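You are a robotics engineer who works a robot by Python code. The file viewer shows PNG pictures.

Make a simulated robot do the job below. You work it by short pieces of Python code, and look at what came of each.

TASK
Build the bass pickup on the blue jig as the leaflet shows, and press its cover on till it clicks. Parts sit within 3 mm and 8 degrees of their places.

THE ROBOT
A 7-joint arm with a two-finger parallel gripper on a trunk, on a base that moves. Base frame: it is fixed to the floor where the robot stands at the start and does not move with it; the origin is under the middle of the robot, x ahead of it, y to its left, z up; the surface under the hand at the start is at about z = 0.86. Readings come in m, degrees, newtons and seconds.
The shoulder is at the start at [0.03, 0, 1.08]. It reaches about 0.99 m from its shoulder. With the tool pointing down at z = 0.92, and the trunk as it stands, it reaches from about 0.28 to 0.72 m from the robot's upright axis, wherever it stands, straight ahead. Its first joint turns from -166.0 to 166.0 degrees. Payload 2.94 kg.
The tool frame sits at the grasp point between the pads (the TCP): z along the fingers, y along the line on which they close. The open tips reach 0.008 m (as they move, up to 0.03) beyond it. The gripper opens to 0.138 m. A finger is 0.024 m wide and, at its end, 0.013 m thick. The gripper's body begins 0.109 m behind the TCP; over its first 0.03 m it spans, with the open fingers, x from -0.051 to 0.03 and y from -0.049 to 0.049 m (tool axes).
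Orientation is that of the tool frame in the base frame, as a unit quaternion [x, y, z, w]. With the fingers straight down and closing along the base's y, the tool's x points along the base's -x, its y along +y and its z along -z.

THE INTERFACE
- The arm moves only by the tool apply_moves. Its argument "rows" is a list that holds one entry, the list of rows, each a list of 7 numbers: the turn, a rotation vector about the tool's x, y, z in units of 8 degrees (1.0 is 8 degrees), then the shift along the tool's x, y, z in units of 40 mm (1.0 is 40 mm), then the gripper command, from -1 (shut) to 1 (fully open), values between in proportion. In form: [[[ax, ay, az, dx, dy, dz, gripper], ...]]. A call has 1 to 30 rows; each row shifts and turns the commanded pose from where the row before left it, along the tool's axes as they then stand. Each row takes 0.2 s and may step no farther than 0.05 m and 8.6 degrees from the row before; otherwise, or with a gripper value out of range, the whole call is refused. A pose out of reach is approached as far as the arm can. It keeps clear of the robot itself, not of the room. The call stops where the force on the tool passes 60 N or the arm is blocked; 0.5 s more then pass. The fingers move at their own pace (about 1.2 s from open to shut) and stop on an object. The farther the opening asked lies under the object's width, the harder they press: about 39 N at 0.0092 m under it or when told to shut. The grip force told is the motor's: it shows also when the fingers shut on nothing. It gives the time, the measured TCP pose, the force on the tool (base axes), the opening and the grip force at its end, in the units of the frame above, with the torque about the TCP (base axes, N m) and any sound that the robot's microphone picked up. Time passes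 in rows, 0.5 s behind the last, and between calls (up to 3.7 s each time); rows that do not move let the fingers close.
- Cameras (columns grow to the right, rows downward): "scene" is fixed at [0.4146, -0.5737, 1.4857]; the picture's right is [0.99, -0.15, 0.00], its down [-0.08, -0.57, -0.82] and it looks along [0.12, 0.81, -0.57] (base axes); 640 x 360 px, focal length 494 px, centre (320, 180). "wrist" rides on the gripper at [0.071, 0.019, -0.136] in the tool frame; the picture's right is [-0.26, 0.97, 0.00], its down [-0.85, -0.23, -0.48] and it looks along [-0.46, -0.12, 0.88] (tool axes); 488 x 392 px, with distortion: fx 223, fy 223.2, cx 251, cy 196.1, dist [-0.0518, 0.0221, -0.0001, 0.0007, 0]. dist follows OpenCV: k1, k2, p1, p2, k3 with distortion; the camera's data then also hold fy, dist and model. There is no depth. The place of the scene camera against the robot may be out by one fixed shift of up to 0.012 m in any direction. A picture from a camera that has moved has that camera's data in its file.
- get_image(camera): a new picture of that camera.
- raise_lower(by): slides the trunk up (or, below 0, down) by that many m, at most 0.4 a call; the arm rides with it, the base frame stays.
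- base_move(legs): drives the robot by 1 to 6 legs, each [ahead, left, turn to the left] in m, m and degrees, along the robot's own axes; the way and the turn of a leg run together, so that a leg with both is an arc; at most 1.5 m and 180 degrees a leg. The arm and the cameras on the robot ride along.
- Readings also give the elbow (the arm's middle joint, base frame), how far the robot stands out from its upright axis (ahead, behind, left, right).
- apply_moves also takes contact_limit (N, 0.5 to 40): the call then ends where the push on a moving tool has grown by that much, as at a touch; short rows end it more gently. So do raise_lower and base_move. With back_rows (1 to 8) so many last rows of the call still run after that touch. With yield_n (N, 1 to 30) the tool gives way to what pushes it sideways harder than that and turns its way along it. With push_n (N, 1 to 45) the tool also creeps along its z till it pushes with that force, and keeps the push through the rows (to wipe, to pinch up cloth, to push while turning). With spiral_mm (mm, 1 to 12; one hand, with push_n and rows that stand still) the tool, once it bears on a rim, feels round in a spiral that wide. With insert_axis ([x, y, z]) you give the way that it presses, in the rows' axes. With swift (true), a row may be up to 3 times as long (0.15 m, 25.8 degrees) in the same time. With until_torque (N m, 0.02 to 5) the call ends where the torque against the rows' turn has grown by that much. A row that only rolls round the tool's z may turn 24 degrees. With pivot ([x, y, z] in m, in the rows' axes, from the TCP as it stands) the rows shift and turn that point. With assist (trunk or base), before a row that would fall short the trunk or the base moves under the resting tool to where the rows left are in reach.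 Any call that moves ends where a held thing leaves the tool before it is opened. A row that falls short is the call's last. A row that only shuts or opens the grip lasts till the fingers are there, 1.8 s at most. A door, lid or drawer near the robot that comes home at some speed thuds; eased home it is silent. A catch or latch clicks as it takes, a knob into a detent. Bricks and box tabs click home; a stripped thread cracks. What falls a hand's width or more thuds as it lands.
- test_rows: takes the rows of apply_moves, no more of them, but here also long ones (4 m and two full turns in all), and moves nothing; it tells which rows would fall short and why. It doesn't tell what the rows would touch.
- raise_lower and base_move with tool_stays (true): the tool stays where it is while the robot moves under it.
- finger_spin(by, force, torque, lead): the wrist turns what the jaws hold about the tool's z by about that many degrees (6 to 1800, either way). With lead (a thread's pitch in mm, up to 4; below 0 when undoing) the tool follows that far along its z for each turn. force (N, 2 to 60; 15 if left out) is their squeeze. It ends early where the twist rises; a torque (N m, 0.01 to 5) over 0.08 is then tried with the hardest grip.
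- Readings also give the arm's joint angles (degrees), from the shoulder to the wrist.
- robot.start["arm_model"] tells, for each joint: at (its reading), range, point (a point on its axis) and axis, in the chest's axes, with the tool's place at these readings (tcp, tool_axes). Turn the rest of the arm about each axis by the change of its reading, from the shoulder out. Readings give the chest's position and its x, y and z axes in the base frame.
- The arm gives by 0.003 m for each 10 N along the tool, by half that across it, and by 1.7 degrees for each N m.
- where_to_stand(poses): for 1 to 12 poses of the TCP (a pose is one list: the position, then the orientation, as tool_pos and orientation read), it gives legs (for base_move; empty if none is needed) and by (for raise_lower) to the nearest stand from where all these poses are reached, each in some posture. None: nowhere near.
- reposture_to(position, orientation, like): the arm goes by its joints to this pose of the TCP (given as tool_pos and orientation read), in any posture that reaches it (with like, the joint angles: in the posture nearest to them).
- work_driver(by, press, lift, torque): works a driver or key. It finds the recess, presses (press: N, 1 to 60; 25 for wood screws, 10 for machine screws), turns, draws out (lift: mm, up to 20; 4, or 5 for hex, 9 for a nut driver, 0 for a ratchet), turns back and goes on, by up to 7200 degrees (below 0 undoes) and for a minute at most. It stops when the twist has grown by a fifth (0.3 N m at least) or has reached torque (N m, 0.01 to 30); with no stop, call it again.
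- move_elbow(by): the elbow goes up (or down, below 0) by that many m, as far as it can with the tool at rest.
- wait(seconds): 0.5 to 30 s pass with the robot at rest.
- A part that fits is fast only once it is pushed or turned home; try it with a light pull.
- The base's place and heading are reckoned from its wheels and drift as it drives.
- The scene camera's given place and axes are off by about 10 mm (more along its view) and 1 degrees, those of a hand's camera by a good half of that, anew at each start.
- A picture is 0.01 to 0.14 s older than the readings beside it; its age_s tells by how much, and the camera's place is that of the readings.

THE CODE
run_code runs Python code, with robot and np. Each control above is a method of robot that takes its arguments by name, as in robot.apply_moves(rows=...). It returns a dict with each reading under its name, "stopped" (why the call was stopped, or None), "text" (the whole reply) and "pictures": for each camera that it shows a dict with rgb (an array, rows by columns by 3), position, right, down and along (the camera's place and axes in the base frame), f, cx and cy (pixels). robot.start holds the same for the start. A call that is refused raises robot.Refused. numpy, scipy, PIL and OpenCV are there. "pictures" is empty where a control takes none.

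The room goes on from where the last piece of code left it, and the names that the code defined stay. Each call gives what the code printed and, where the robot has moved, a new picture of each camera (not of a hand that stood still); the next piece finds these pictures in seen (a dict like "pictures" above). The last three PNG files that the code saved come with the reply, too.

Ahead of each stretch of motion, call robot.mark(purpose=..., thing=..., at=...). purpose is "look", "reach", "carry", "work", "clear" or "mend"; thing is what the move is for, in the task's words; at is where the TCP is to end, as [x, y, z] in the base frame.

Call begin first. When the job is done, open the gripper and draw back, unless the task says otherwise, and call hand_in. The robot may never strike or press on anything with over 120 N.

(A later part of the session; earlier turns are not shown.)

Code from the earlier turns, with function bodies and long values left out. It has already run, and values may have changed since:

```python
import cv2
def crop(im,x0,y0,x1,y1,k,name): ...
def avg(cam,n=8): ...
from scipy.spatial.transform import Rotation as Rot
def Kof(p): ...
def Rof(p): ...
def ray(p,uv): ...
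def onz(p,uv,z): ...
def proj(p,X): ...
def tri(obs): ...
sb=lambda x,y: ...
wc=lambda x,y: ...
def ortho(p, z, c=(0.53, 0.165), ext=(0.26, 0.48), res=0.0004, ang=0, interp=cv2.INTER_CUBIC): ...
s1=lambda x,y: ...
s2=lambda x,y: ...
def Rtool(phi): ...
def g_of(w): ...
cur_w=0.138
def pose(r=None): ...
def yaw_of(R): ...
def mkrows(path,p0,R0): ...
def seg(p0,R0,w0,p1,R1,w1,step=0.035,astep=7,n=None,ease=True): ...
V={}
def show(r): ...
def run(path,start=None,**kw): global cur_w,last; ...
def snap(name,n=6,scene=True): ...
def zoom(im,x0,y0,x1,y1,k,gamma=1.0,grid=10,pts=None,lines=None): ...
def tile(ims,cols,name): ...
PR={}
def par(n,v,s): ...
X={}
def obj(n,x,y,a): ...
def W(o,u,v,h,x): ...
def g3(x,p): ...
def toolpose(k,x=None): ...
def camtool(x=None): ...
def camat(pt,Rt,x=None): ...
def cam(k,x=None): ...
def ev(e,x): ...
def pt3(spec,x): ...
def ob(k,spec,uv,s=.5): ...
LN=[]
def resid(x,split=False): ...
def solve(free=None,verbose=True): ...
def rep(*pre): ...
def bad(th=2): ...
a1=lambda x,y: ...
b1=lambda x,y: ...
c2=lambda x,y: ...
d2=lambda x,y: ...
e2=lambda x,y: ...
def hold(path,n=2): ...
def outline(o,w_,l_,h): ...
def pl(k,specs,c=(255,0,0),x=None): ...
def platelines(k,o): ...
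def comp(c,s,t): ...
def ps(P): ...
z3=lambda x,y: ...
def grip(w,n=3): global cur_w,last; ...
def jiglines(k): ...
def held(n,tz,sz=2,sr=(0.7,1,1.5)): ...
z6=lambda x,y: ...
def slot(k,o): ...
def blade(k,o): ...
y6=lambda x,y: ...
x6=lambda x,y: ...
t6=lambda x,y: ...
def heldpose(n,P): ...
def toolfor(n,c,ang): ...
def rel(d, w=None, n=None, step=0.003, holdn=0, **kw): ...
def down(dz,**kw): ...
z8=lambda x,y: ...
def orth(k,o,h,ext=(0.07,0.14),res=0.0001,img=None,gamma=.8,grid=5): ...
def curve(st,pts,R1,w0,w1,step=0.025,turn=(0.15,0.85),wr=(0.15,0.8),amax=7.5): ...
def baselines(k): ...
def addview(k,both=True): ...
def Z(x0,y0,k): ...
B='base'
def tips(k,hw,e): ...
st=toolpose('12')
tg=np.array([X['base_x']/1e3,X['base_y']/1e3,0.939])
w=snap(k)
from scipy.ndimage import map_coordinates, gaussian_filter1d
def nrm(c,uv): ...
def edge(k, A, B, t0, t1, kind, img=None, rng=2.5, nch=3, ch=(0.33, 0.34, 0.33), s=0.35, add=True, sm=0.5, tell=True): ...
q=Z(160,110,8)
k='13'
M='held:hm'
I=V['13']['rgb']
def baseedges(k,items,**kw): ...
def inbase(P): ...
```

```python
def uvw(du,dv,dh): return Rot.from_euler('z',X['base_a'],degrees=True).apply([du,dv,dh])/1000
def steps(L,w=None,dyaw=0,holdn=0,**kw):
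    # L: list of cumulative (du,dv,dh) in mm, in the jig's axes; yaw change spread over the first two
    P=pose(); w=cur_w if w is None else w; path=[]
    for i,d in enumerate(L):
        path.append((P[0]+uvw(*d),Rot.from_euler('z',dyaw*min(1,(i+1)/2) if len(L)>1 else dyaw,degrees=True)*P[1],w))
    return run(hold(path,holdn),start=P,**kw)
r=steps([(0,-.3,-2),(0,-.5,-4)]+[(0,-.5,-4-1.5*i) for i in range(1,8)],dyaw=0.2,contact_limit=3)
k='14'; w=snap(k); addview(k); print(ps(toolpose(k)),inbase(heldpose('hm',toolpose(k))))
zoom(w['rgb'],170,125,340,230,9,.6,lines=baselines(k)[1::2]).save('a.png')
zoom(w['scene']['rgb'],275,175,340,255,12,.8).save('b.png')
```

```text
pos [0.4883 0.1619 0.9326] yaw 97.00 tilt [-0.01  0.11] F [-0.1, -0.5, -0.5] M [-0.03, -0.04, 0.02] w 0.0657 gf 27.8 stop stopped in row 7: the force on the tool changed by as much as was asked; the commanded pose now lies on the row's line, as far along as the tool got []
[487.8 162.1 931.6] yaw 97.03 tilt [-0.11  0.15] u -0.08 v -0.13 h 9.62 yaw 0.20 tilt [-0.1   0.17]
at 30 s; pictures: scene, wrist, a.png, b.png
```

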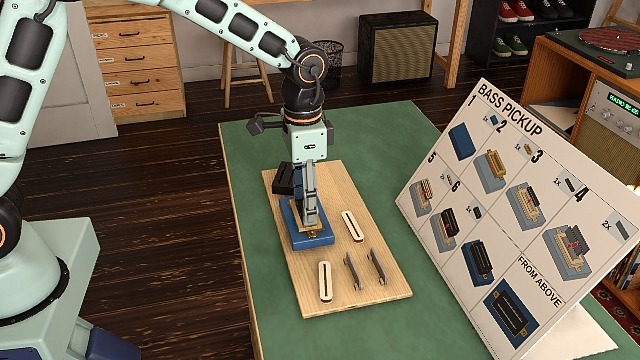

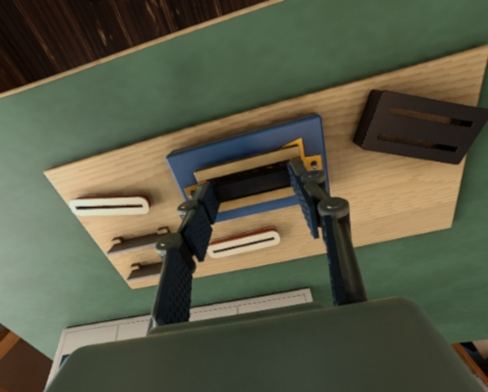

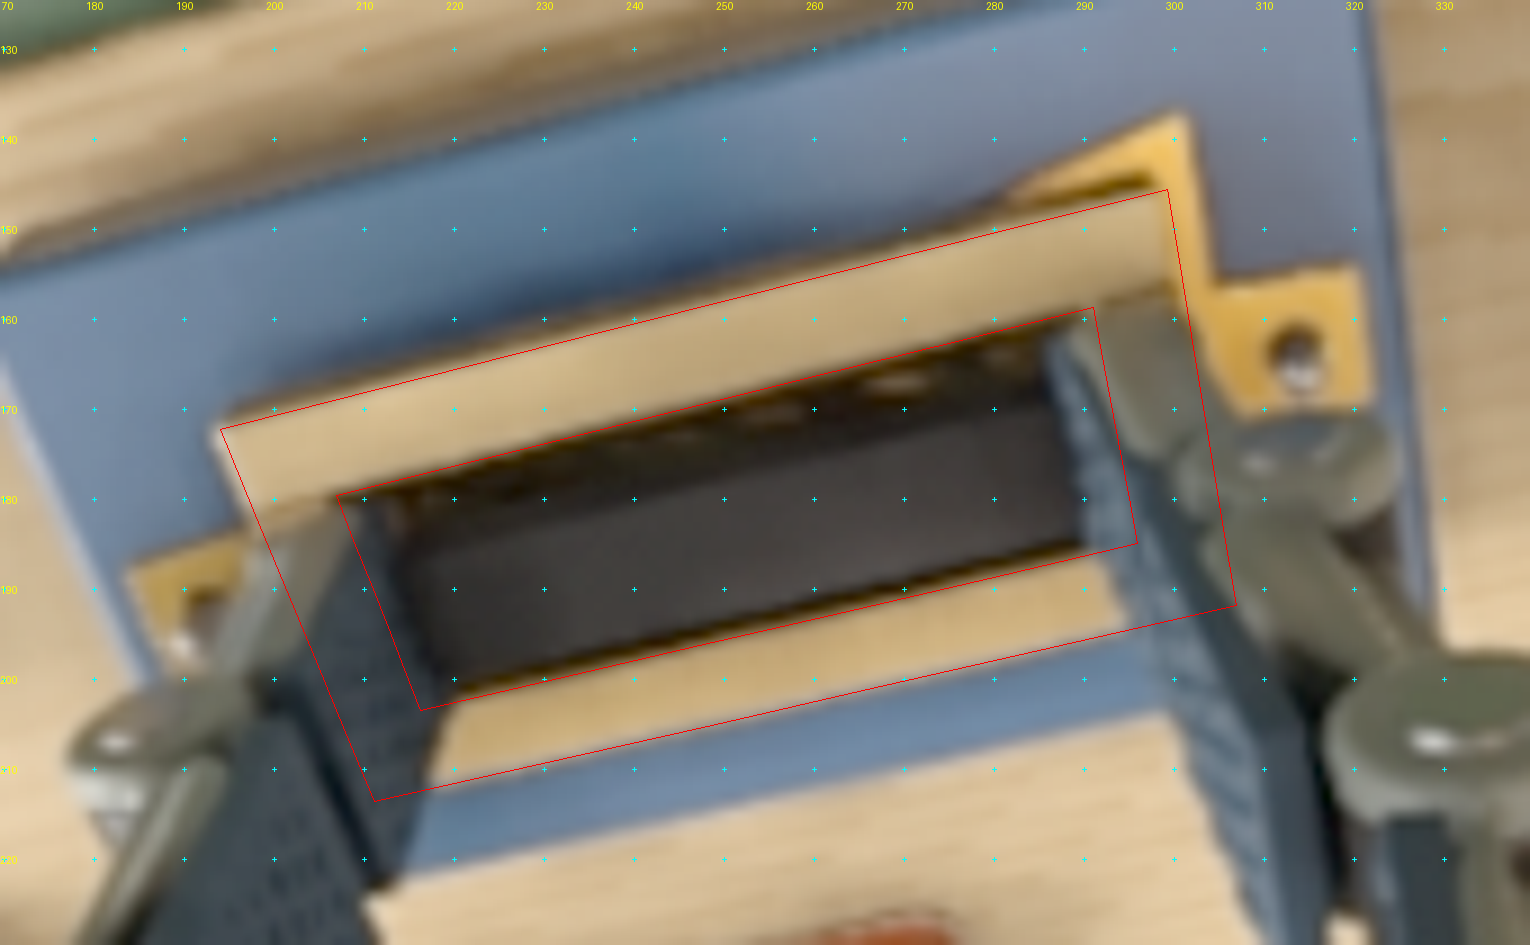

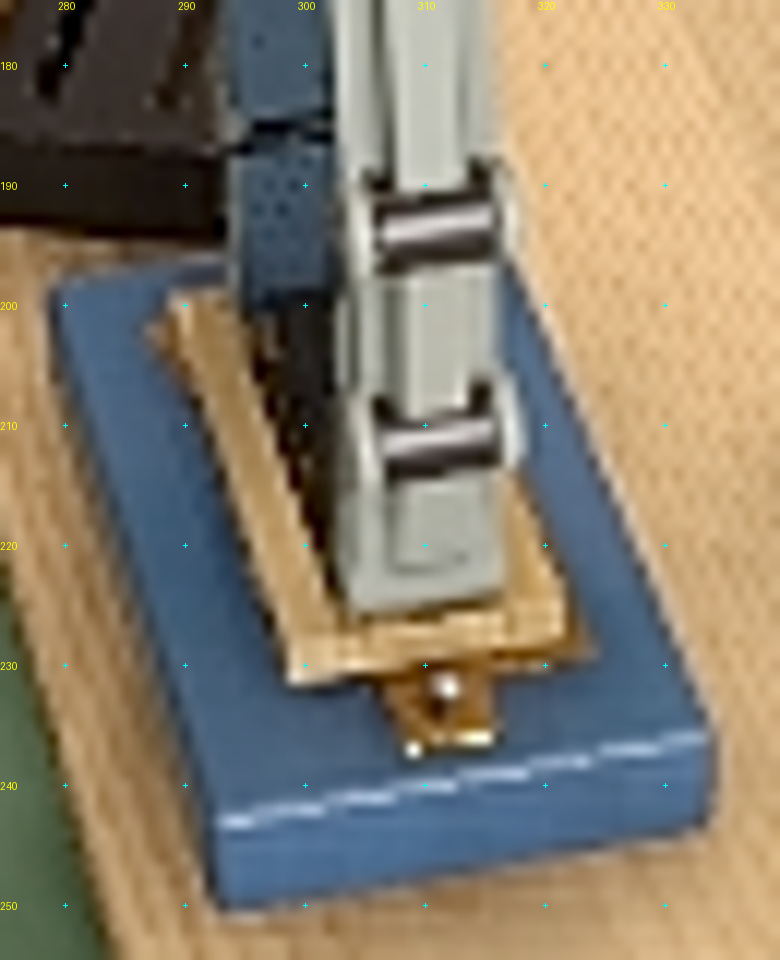

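```python
def loosen(k,st=3,sr=.3):
    for a in 'xyz':
        PR[f'v{k}_t{a}']=(PR[f'v{k}_t{a}'][0],st if a!='z' else PR[f'v{k}_t{a}'][1])
    PR[f'v{k}_rz']=(PR[f'v{k}_rz'][0],sr)
q=Z(170,125,9); k='14'; loosen(k)
for spec,uv,s in [((B,0,'pv','jh+pt'),q(1296,352),.4),((B,'-ew','el','jh+pt'),q(1360,261),.5),((B,'ew','el','jh+pt'),q(1376,400),.7),((B,'-fw','fl','jh+pt'),q(1189,108),.5),((B,'-ew','-el','jh+pt'),q(122,571),.7),
 ((B,'-ow','ol','jh+fh'),q(1164,187),.6),((B,'-ow','-ol','jh+fh'),q(213,428),.5)]: ob(k,spec,uv,s)
baseedges('14',[('o-',.05,.75,'+'),('o+',.15,.85,'-'),('i-',.08,.9,'-'),('i+',.1,.9,'+')])
solve(['v14_']); print(inbase(heldpose('hm',toolpose(k))))
def bl2_(k): return [pl(k,[(B,'-mw',s+'il','jh+fh'),(B,'-mw',s+'ml','jh+fh'),(B,'mw',s+'ml','jh+fh')],(255,0,0)) for s in ('','-')]
ims=[]
for kk in ('13','14'):
    L=bl2_(kk)+[pl('T',outline(M,'gw','gl',0),(0,255,0))]
    ims+=[zoom(V[kk]['rgb'],198,168,233,203,14,.4,lines=L,grid=5),zoom(V[kk]['rgb'],272,148,307,183,14,.4,lines=L,grid=5),zoom(V[kk]['rgb'],198,168,233,203,14,.4,grid=0)]
tile(ims,3,'a.png')
tile([zoom(V[kk]['scene']['rgb'],294,212,328,240,16,.8,grid=5) for kk in ('9','13','14')],3,'b.png')
```

```text
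14 ('base', '-ow', '-ol', 'jh+fh') ('base', '-ow', 'ol', 'jh+fh') [np.float64(-0.4), np.float64(-0.4), np.float64(-0.45)]
14 ('base', 'ow', '-ol', 'jh+fh') ('base', 'ow', 'ol', 'jh+fh') [np.float64(-0.1), np.float64(-0.1), np.float64(-0.1)]
14 ('base', '-iw', '-il', 'jh+fh') ('base', '-iw', 'il', 'jh+fh') [np.float64(-0.45), np.float64(-0.4), np.float64(-0.45)]
14 ('base', 'iw', '-il', 'jh+fh') ('base', 'iw', 'il', 'jh+fh') [np.float64(-0.0), np.float64(-0.05), np.float64(-0.1)]
cost 138.635140957065 n 547 it 1
u 0.31 v 0.16 h 9.22 yaw 0.29 tilt [-0.11  0.17]
at 30 s; pictures: a.png, b.png
```

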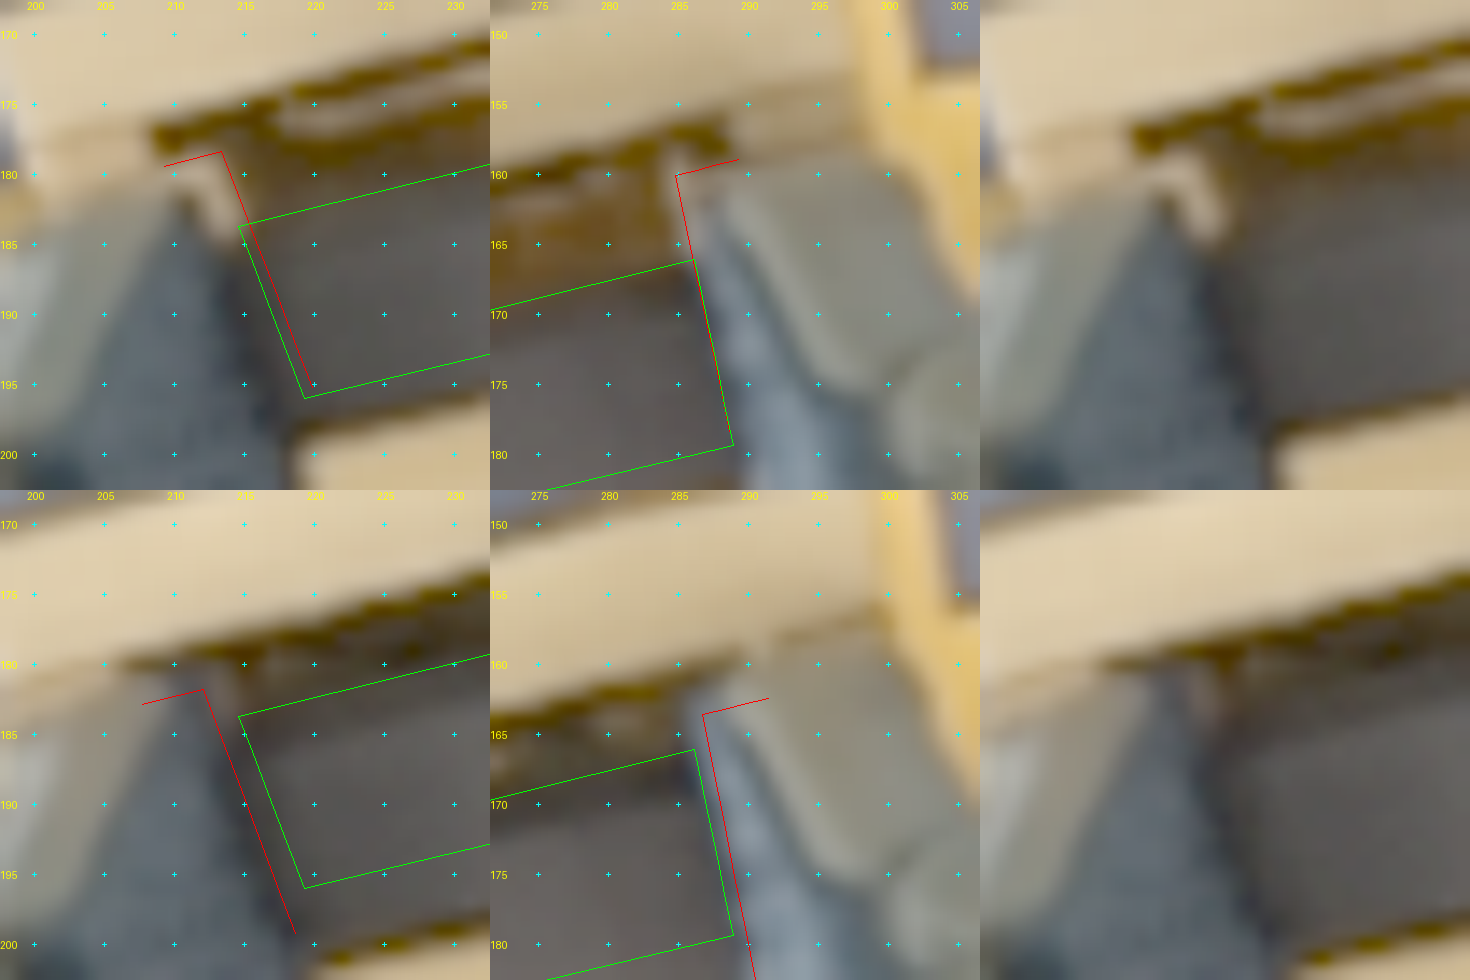

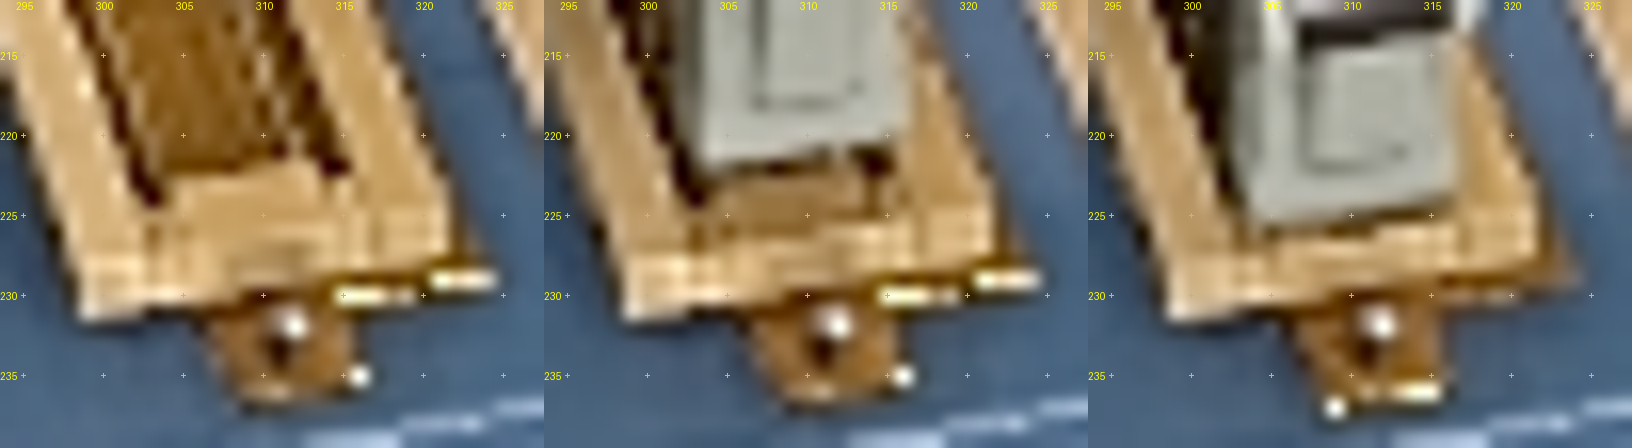

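```python
r=steps([(0,0,-1*i) for i in range(1,6)],contact_limit=7)
print(r['text'])
k='15'; w=snap(k); addview(k); print(ps(toolpose(k)),inbase(heldpose('hm',toolpose(k))))
zoom(w['rgb'],170,125,340,230,9,.6,lines=baselines(k)[1::2]).save('a.png')
tile([zoom(V[kk]['scene']['rgb'],294,212,328,240,16,.8,grid=5) for kk in ('13','14','15')],3,'b.png')
```

```text
pos [0.4882 0.1617 0.9325] yaw 97.00 tilt [-0.01  0.11] F [-0.1, 0.1, 1.6] M [-0.05, -0.07, 0.0] w 0.0657 gf 27.2 stop stopped in row 5: the force on the tool changed by as much as was asked; the commanded pose now lies on the row's line, as far along as the tool got []
time_s: 31.6
tool_pos: [0.4882, 0.1617, 0.9325]
orientation: [-0.061, 0.998, 0.001, 0.0]
force: [-0.1, 0.1, 1.6]
moment: [-0.05, -0.07, 0.0]
gripper_width: 0.0657
gripper_force: 27.2
joint angles: [-15.7, 25.8, 4.7, 101.7, -2.4, 52.6, 14.4]
elbow: [0.2076, 0.0495, 1.3874]
joints allow a turn about the tool's z of: [210.0, -230.0]
trunk travel left (down, up): [-0.3, 0.154]
robot x, y, heading: [0.0013, -0.0003, 0.2]
stands out: [0.54, 0.283, 0.283, 0.283]
chest position: [0.0001, 0.0005, 1.0787]
chest axes: [[1.0, 0.0, 0.0], [0.0, 1.0, 0.0], [0.0, 0.0, 1.0]]
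stopped in row 5: the force on the tool changed by as much as was asked; the commanded pose now lies on the row's line, as far along as the tool got
[487.7 161.9 931.5] yaw 97.04 tilt [-0.09  0.15] u -0.17 v -0.31 h 9.59 yaw 0.22 tilt [-0.09  0.16]
at 32 s; pictures: scene, wrist, a.png, b.png
```

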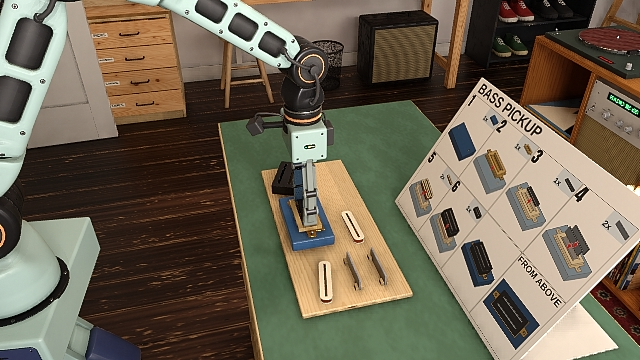

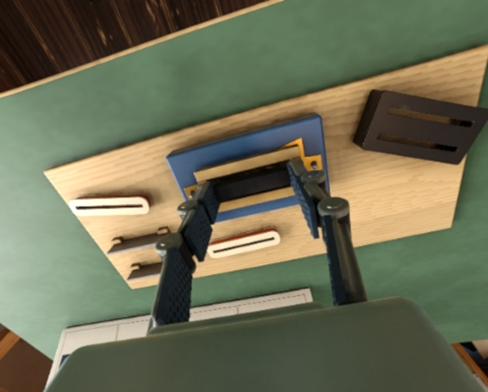

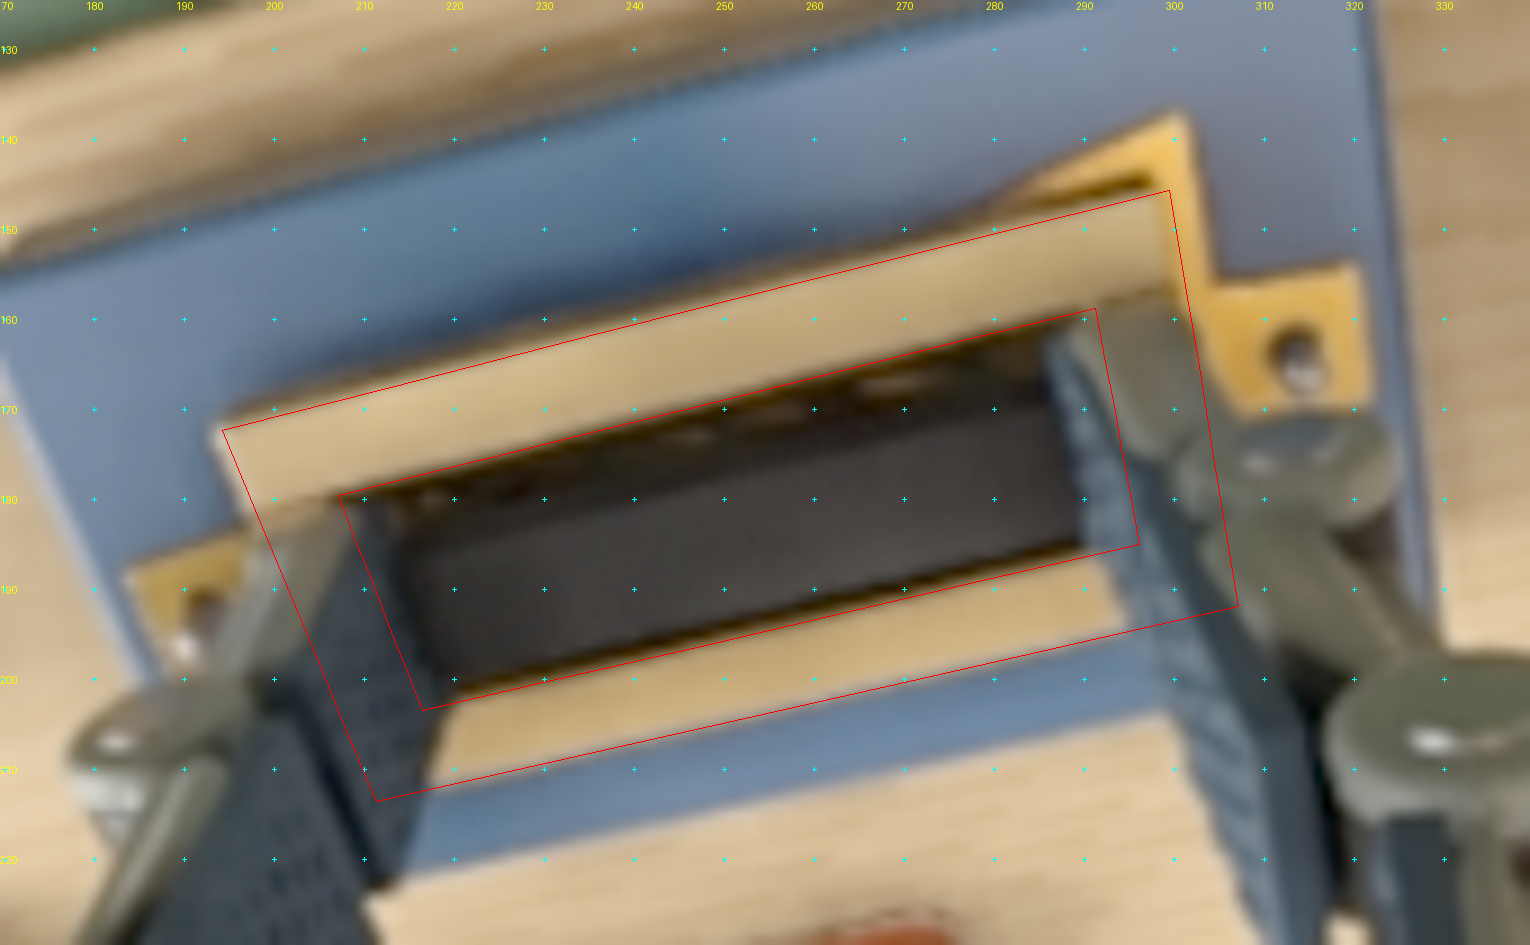

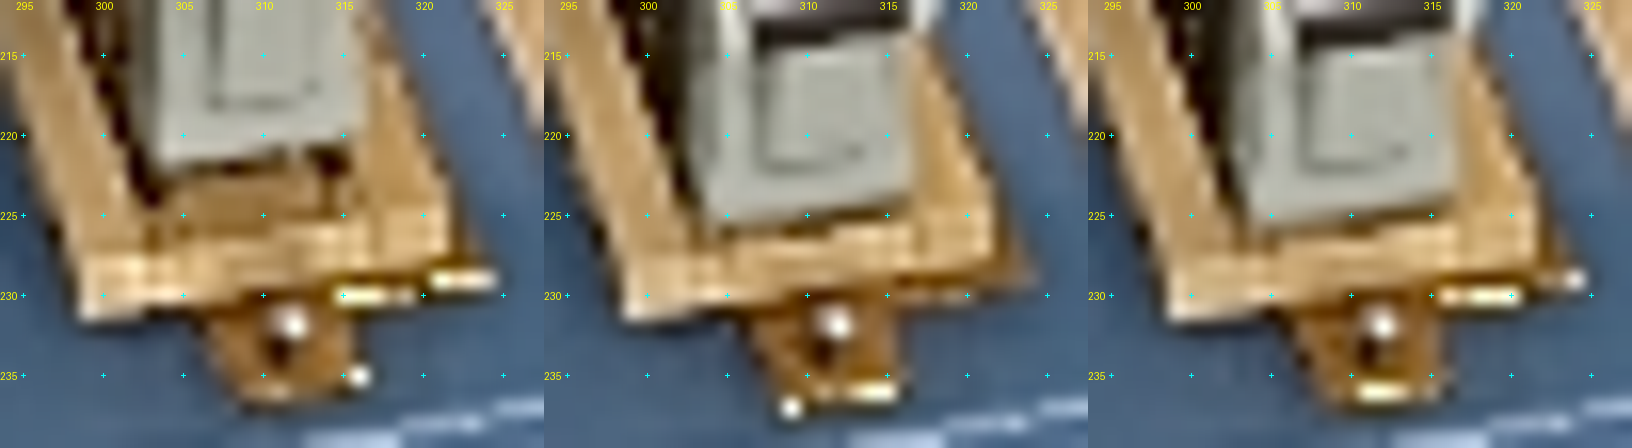

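```python
def sl_(specs,c): return (proj(cam('S'),[pt3(s,X) for s in specs]),c)
ims=[]
for kk,hw,e,box in [('11',37.4,27.9,(374,250,400,270)),('12',32.85,28.8,(374,250,400,270)),('13',32.85,28.8,(286,186,312,206)),('15',32.85,28.8,(286,186,312,206))]:
    L=[sl_([('tool@'+kk,12,hw,e),('tool@'+kk,-12,hw,e)],(0,255,0)),sl_([('tool@'+kk,6.4,32.3,25.5),('tool@'+kk,-6.4,32.3,25.5)],(255,0,0))]
    ims+=[zoom(V[kk]['scene']['rgb'],*box,16,.6,grid=5,lines=L),zoom(V[kk]['scene']['rgb'],*box,16,.6,grid=0)]
tile(ims,4,'a.png')
ims=[]
for kk,hw,e,box in [('10',40,27.2,(392,274,420,294)),('11',37.4,27.9,(392,284,420,304)),('13',32.85,28.8,(296,214,324,234)),('15',32.85,28.8,(296,214,324,234))]:
    L=[sl_([('tool@'+kk,12,-hw-13,e),('tool@'+kk,-12,-hw-13,e)],(0,255,0)),sl_([(B,'-ow','-ol','jh+fh'),(B,'ow','-ol','jh+fh')],(255,0,0))]
    ims+=[zoom(V[kk]['scene']['rgb'],*box,16,.9,grid=5,lines=L)]
tile(ims,2,'b.png')
```

```text
at 32 s; pictures: a.png, b.png
```

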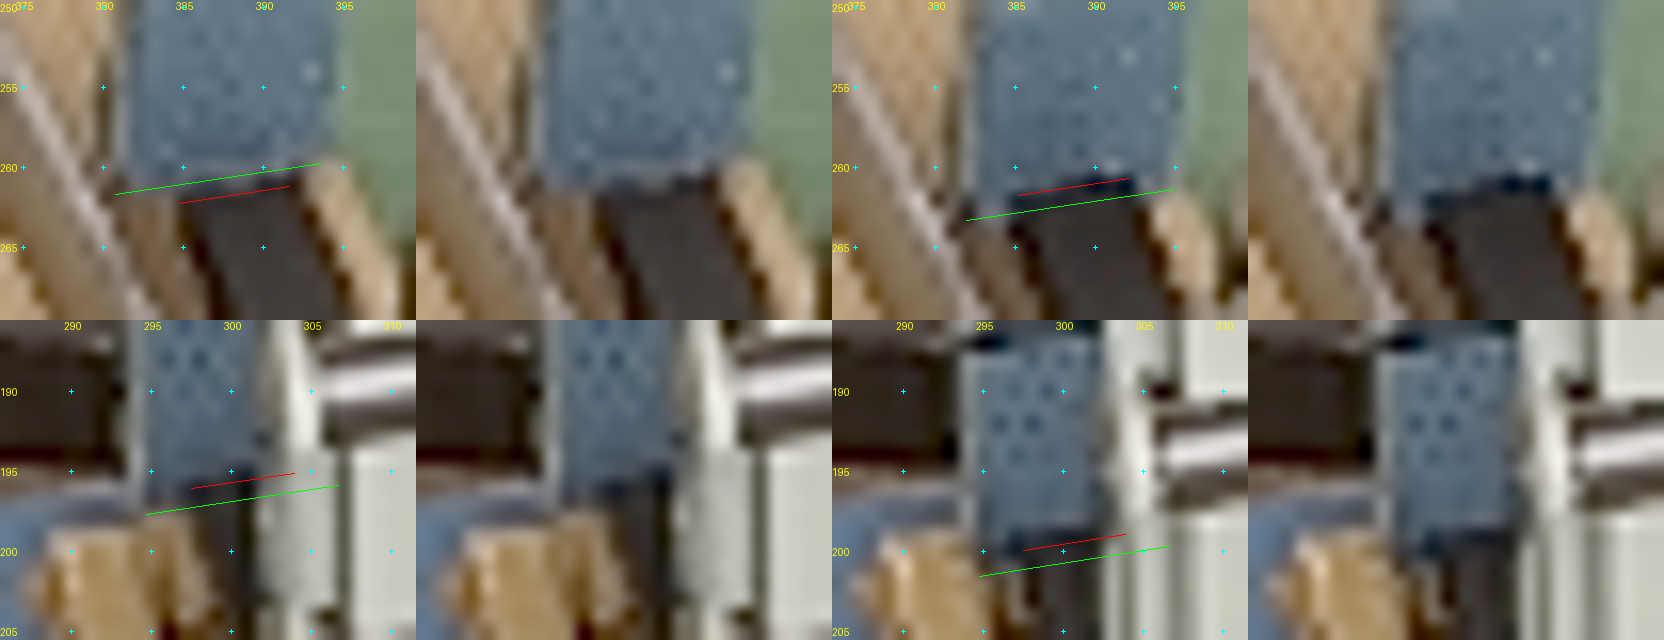

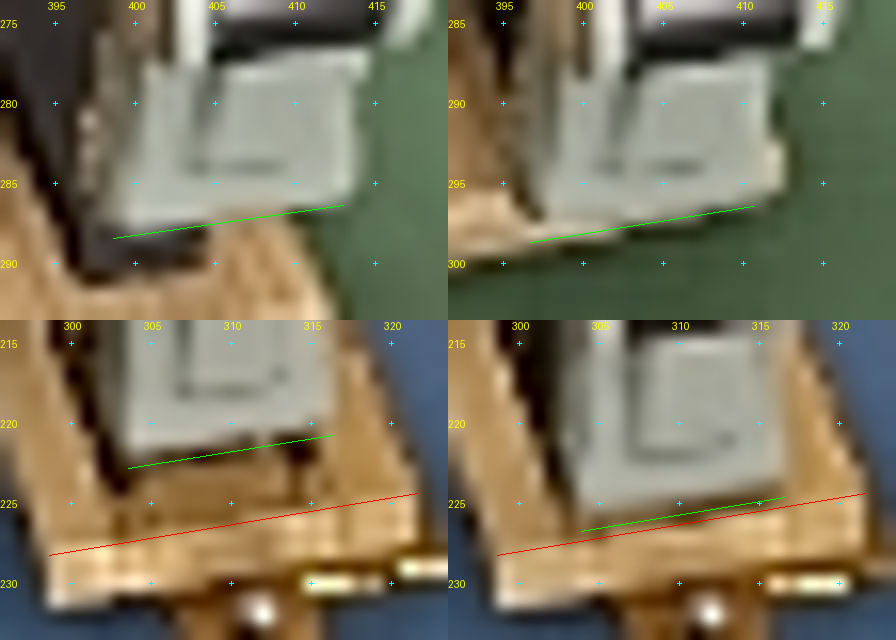

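```python
r=grip(0.070,2)
k='16'; w=snap(k); addview(k); print(r['text'][-200:])
zoom(w['rgb'],170,125,340,230,9,.5,lines=[pl(k,outline(B,'gw','gl','jh+pt+gh'),(0,255,0))]).save('a.png')
zoom(w['scene']['rgb'],275,175,340,255,12,.7).save('b.png')
```

```text
pos [0.487  0.1615 0.9316] yaw 97.00 tilt [-0.01  0.11] F [0.4, -0.5, 0.8] M [0.0, -0.01, 0.0] w 0.0701 gf 0.0 stop None []
0.3, 0.154]
robot x, y, heading: [0.0013, -0.0003, 0.2]
stands out: [0.54, 0.283, 0.283, 0.283]
chest position: [0.0001, 0.0005, 1.0788]
chest axes: [[1.0, 0.0, 0.0], [0.0, 1.0, 0.0], [0.0, 0.0, 1.0]]
at 32 s; pictures: scene, wrist, a.png, b.png
```

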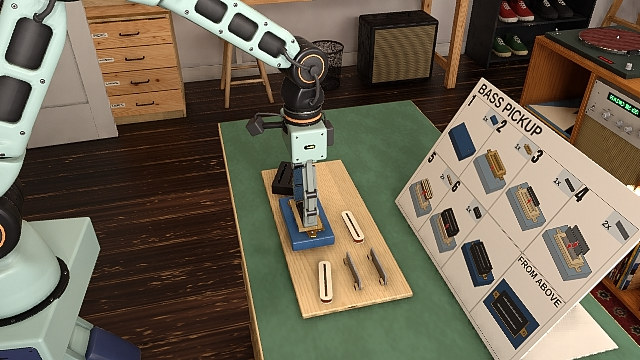

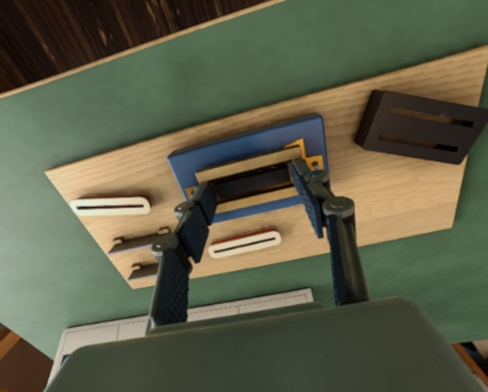

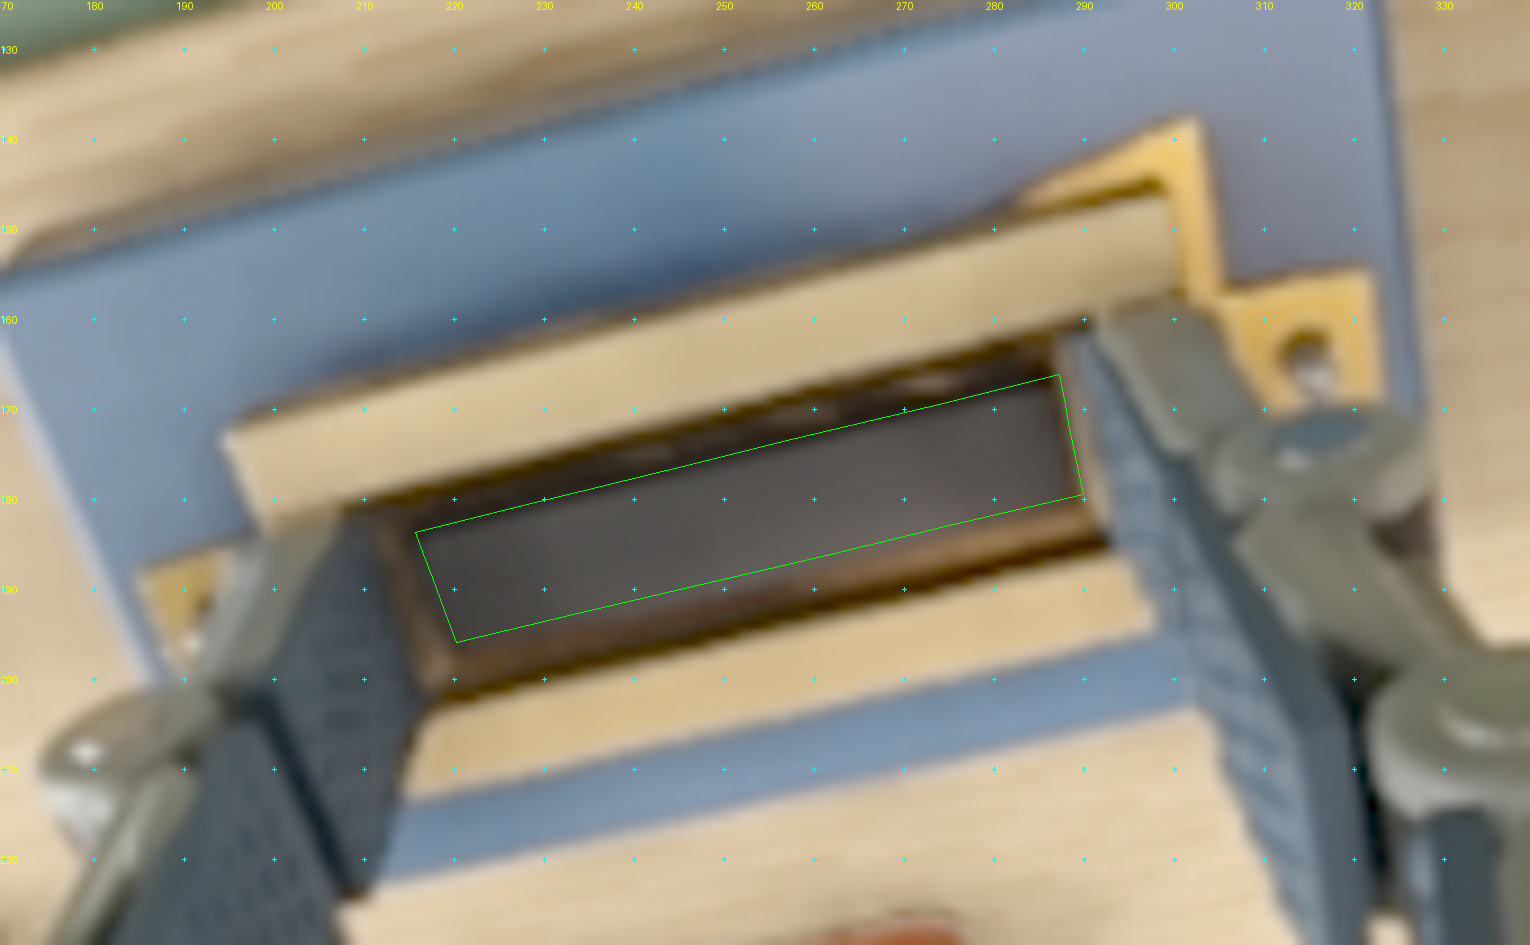

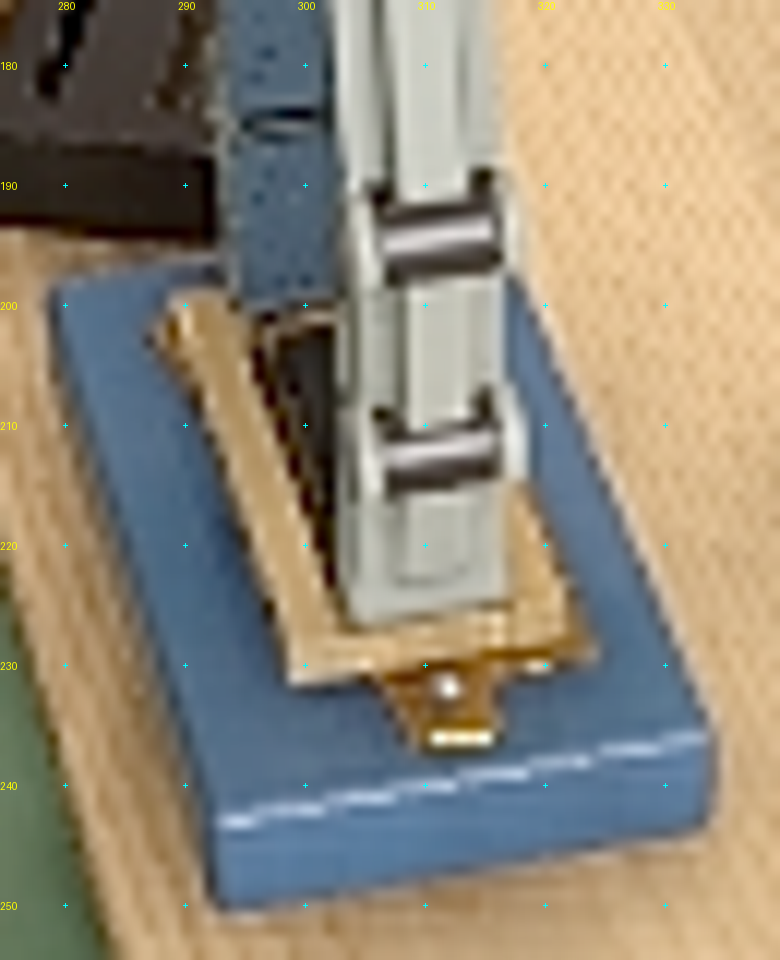

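```python
st=toolpose('16')
robot.mark(purpose='reach',thing='first blade',at=[0.555,0.019,0.908])
tg=np.array([X['bl1_x']/1e3,X['bl1_y']/1e3,0.928])
path=curve(st,[st[0]+[0,0,0.032],tg+[0,0,0.03],tg],Rtool(X['bl1_a']),0.070,0.018,step=0.03,turn=(0.1,0.92),wr=(0.15,0.7))
r=run(hold(path),start=st)
k='17'; w=snap(k); addview(k); print(tg,ps(toolpose(k)))
zoom(w['rgb'],180,90,340,250,8,.8,lines=[blade(k,'bl1'),blade(k,'bl2'),slot(k,'bobB')]).save('a.png')
tile([zoom(w['scene']['rgb'],275,180,340,255,10,.7),zoom(w['scene']['rgb'],325,225,390,300,10,.8)],2,'b.png')
```

```text
pos [0.5545 0.0194 0.9264] yaw 6.49 tilt [ 0.25 -0.07] F [0.2, 0.1, 0.4] M [-0.02, -0.04, 0.01] w 0.018 gf 0.0 stop None []
[0.5554 0.0191 0.928 ] [555.   19.7 926.1] yaw 6.47 tilt [ 0.31 -0.02]
at 37 s; pictures: scene, wrist, a.png, b.png
```

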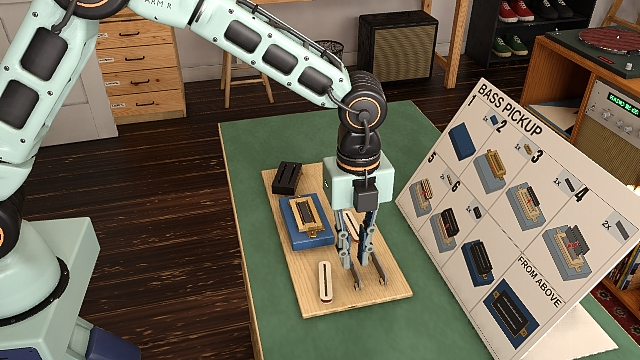

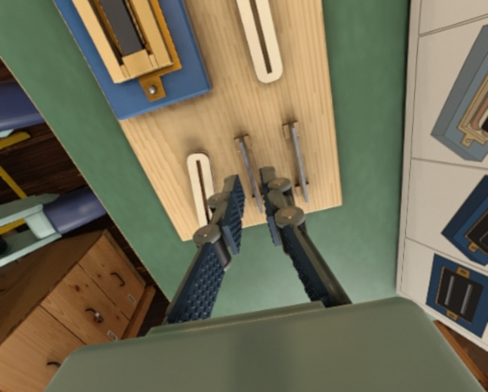

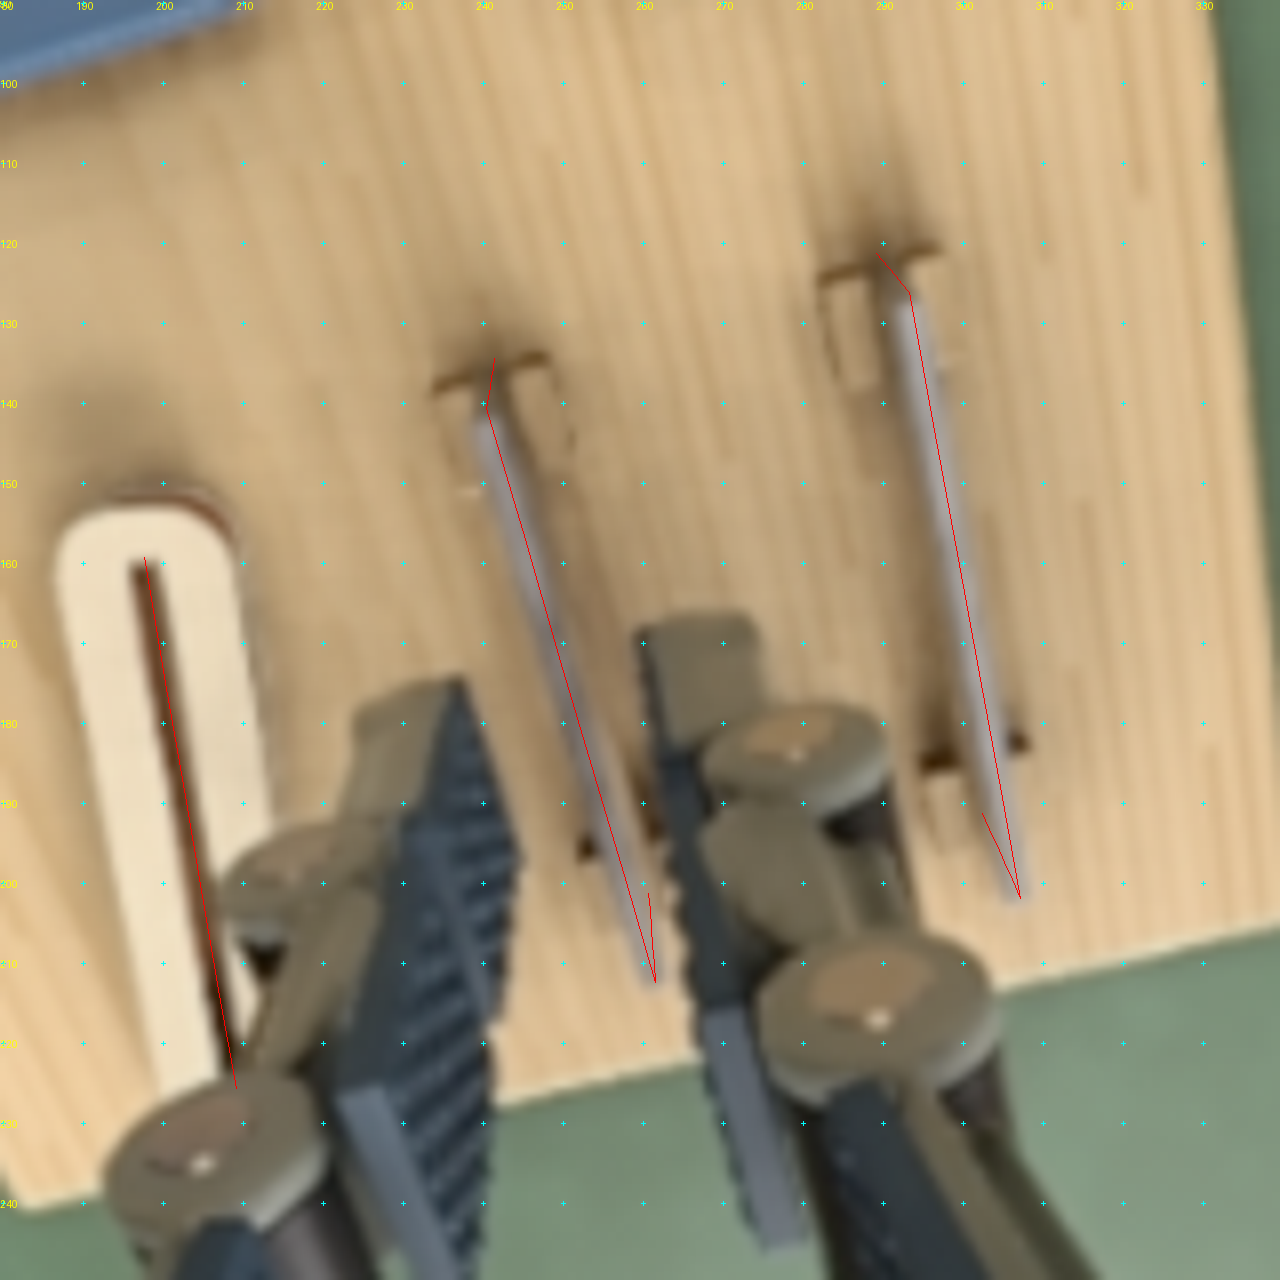

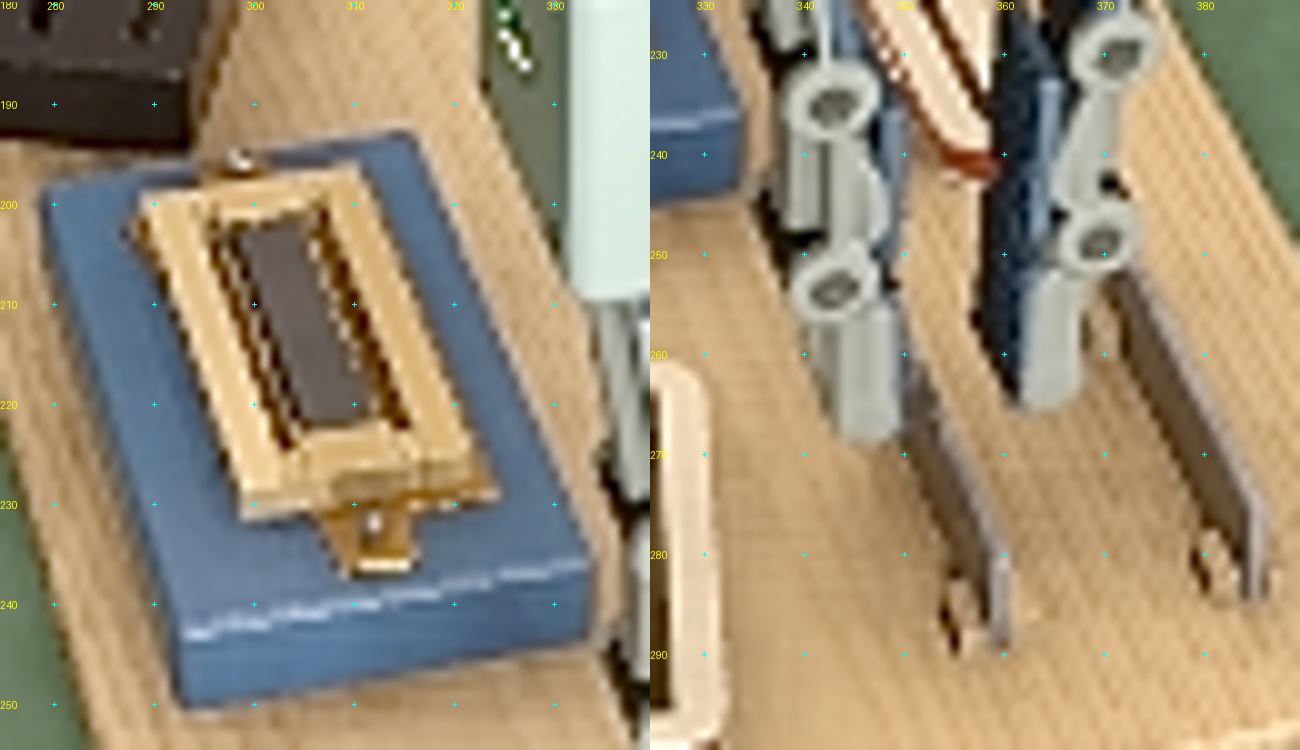

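```python
q=Z(180,90,8); k='17'
for spec,uv,s in [(('bl1',0,'bll','blh'),q(485,413),.6),(('bl1',0,'-bll','blh'),q(653,990),.6),(('bl2',0,'bll','blh'),q(907,299),.6),(('bl2',0,'-bll','blh'),q(1019,905),.6),(('bobB',0,'bsl','bh'),q(143,561),.4)]: ob(k,spec,uv,s)
for o in ('bl1','bl2'): edge(k,(o,0,'-bll','blh'),(o,0,'bll','blh'),.05,.95,'max',ch=(-.7,0,1),sm=1)
par('e17',29,10);par('hw17',9,.4)
for (sx,sy),uv in zip([('','-'),('-','-'),('','')],[q(462,674),q(525,860),q(632,628)]): ob('T',('tool',sx+'fx',sy+'hw17','e17'),uv,.6)
solve(['v17','bl1','bl2','e17','hw17']); rep('v17','bl1','bl2','e17','hw17')
st=toolpose('17')
tg=np.array([X['bl1_x']/1e3,X['bl1_y']/1e3,0.908]); Rg=Rtool(X['bl1_a'])
r=run(hold(seg(*st,0.018,tg,Rg,0.012,step=0.007)),start=st)
k='18'; w=snap(k); addview(k); print(tg,ps(toolpose(k)))
zoom(w['rgb'],200,110,330,250,8,.8,lines=[blade(k,'bl1'),blade(k,'bl2'),pl('T',[('tool',36,0,19.7),('tool',-36,0,19.7)],(0,255,0))]).save('a.png')
```

```text
17 ('bl1', 0, '-bll', 'blh') ('bl1', 0, 'bll', 'blh') [np.float64(-0.2), np.float64(-0.4), np.float64(-0.55)]
17 ('bl2', 0, '-bll', 'blh') ('bl2', 0, 'bll', 'blh') [np.float64(-0.2), np.float64(-0.2), np.float64(-0.35)]
cost 140.87960386694488 n 569 it 1
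bl1_x=555.35±0.17; bl1_y=19.02±0.22; bl1_a=6.49±0.28; bl2_x=599.89±0.19; bl2_y=24.25±0.24; bl2_a=6.85±0.28; v17_tx=-0.21±0.23; v17_rx=-0.01±0.06; v17_ty=0.15±0.27; v17_ry=0.04±0.06; v17_tz=-0.02±0.39; v17_rz=0.02±0.06; e17=28.87±0.73; hw17=9.17±0.24
pos [0.5553 0.0174 0.9085] yaw 6.49 tilt [-0.24 -0.09] F [-0.5, 0.1, 0.0] M [0.02, -0.01, -0.04] w 0.0122 gf 0.0 stop None []
[0.5553 0.019  0.908 ] [555.2  18.  908.3] yaw 6.36 tilt [-0.24 -0.04]
at 39 s; pictures: scene, wrist, a.png
```

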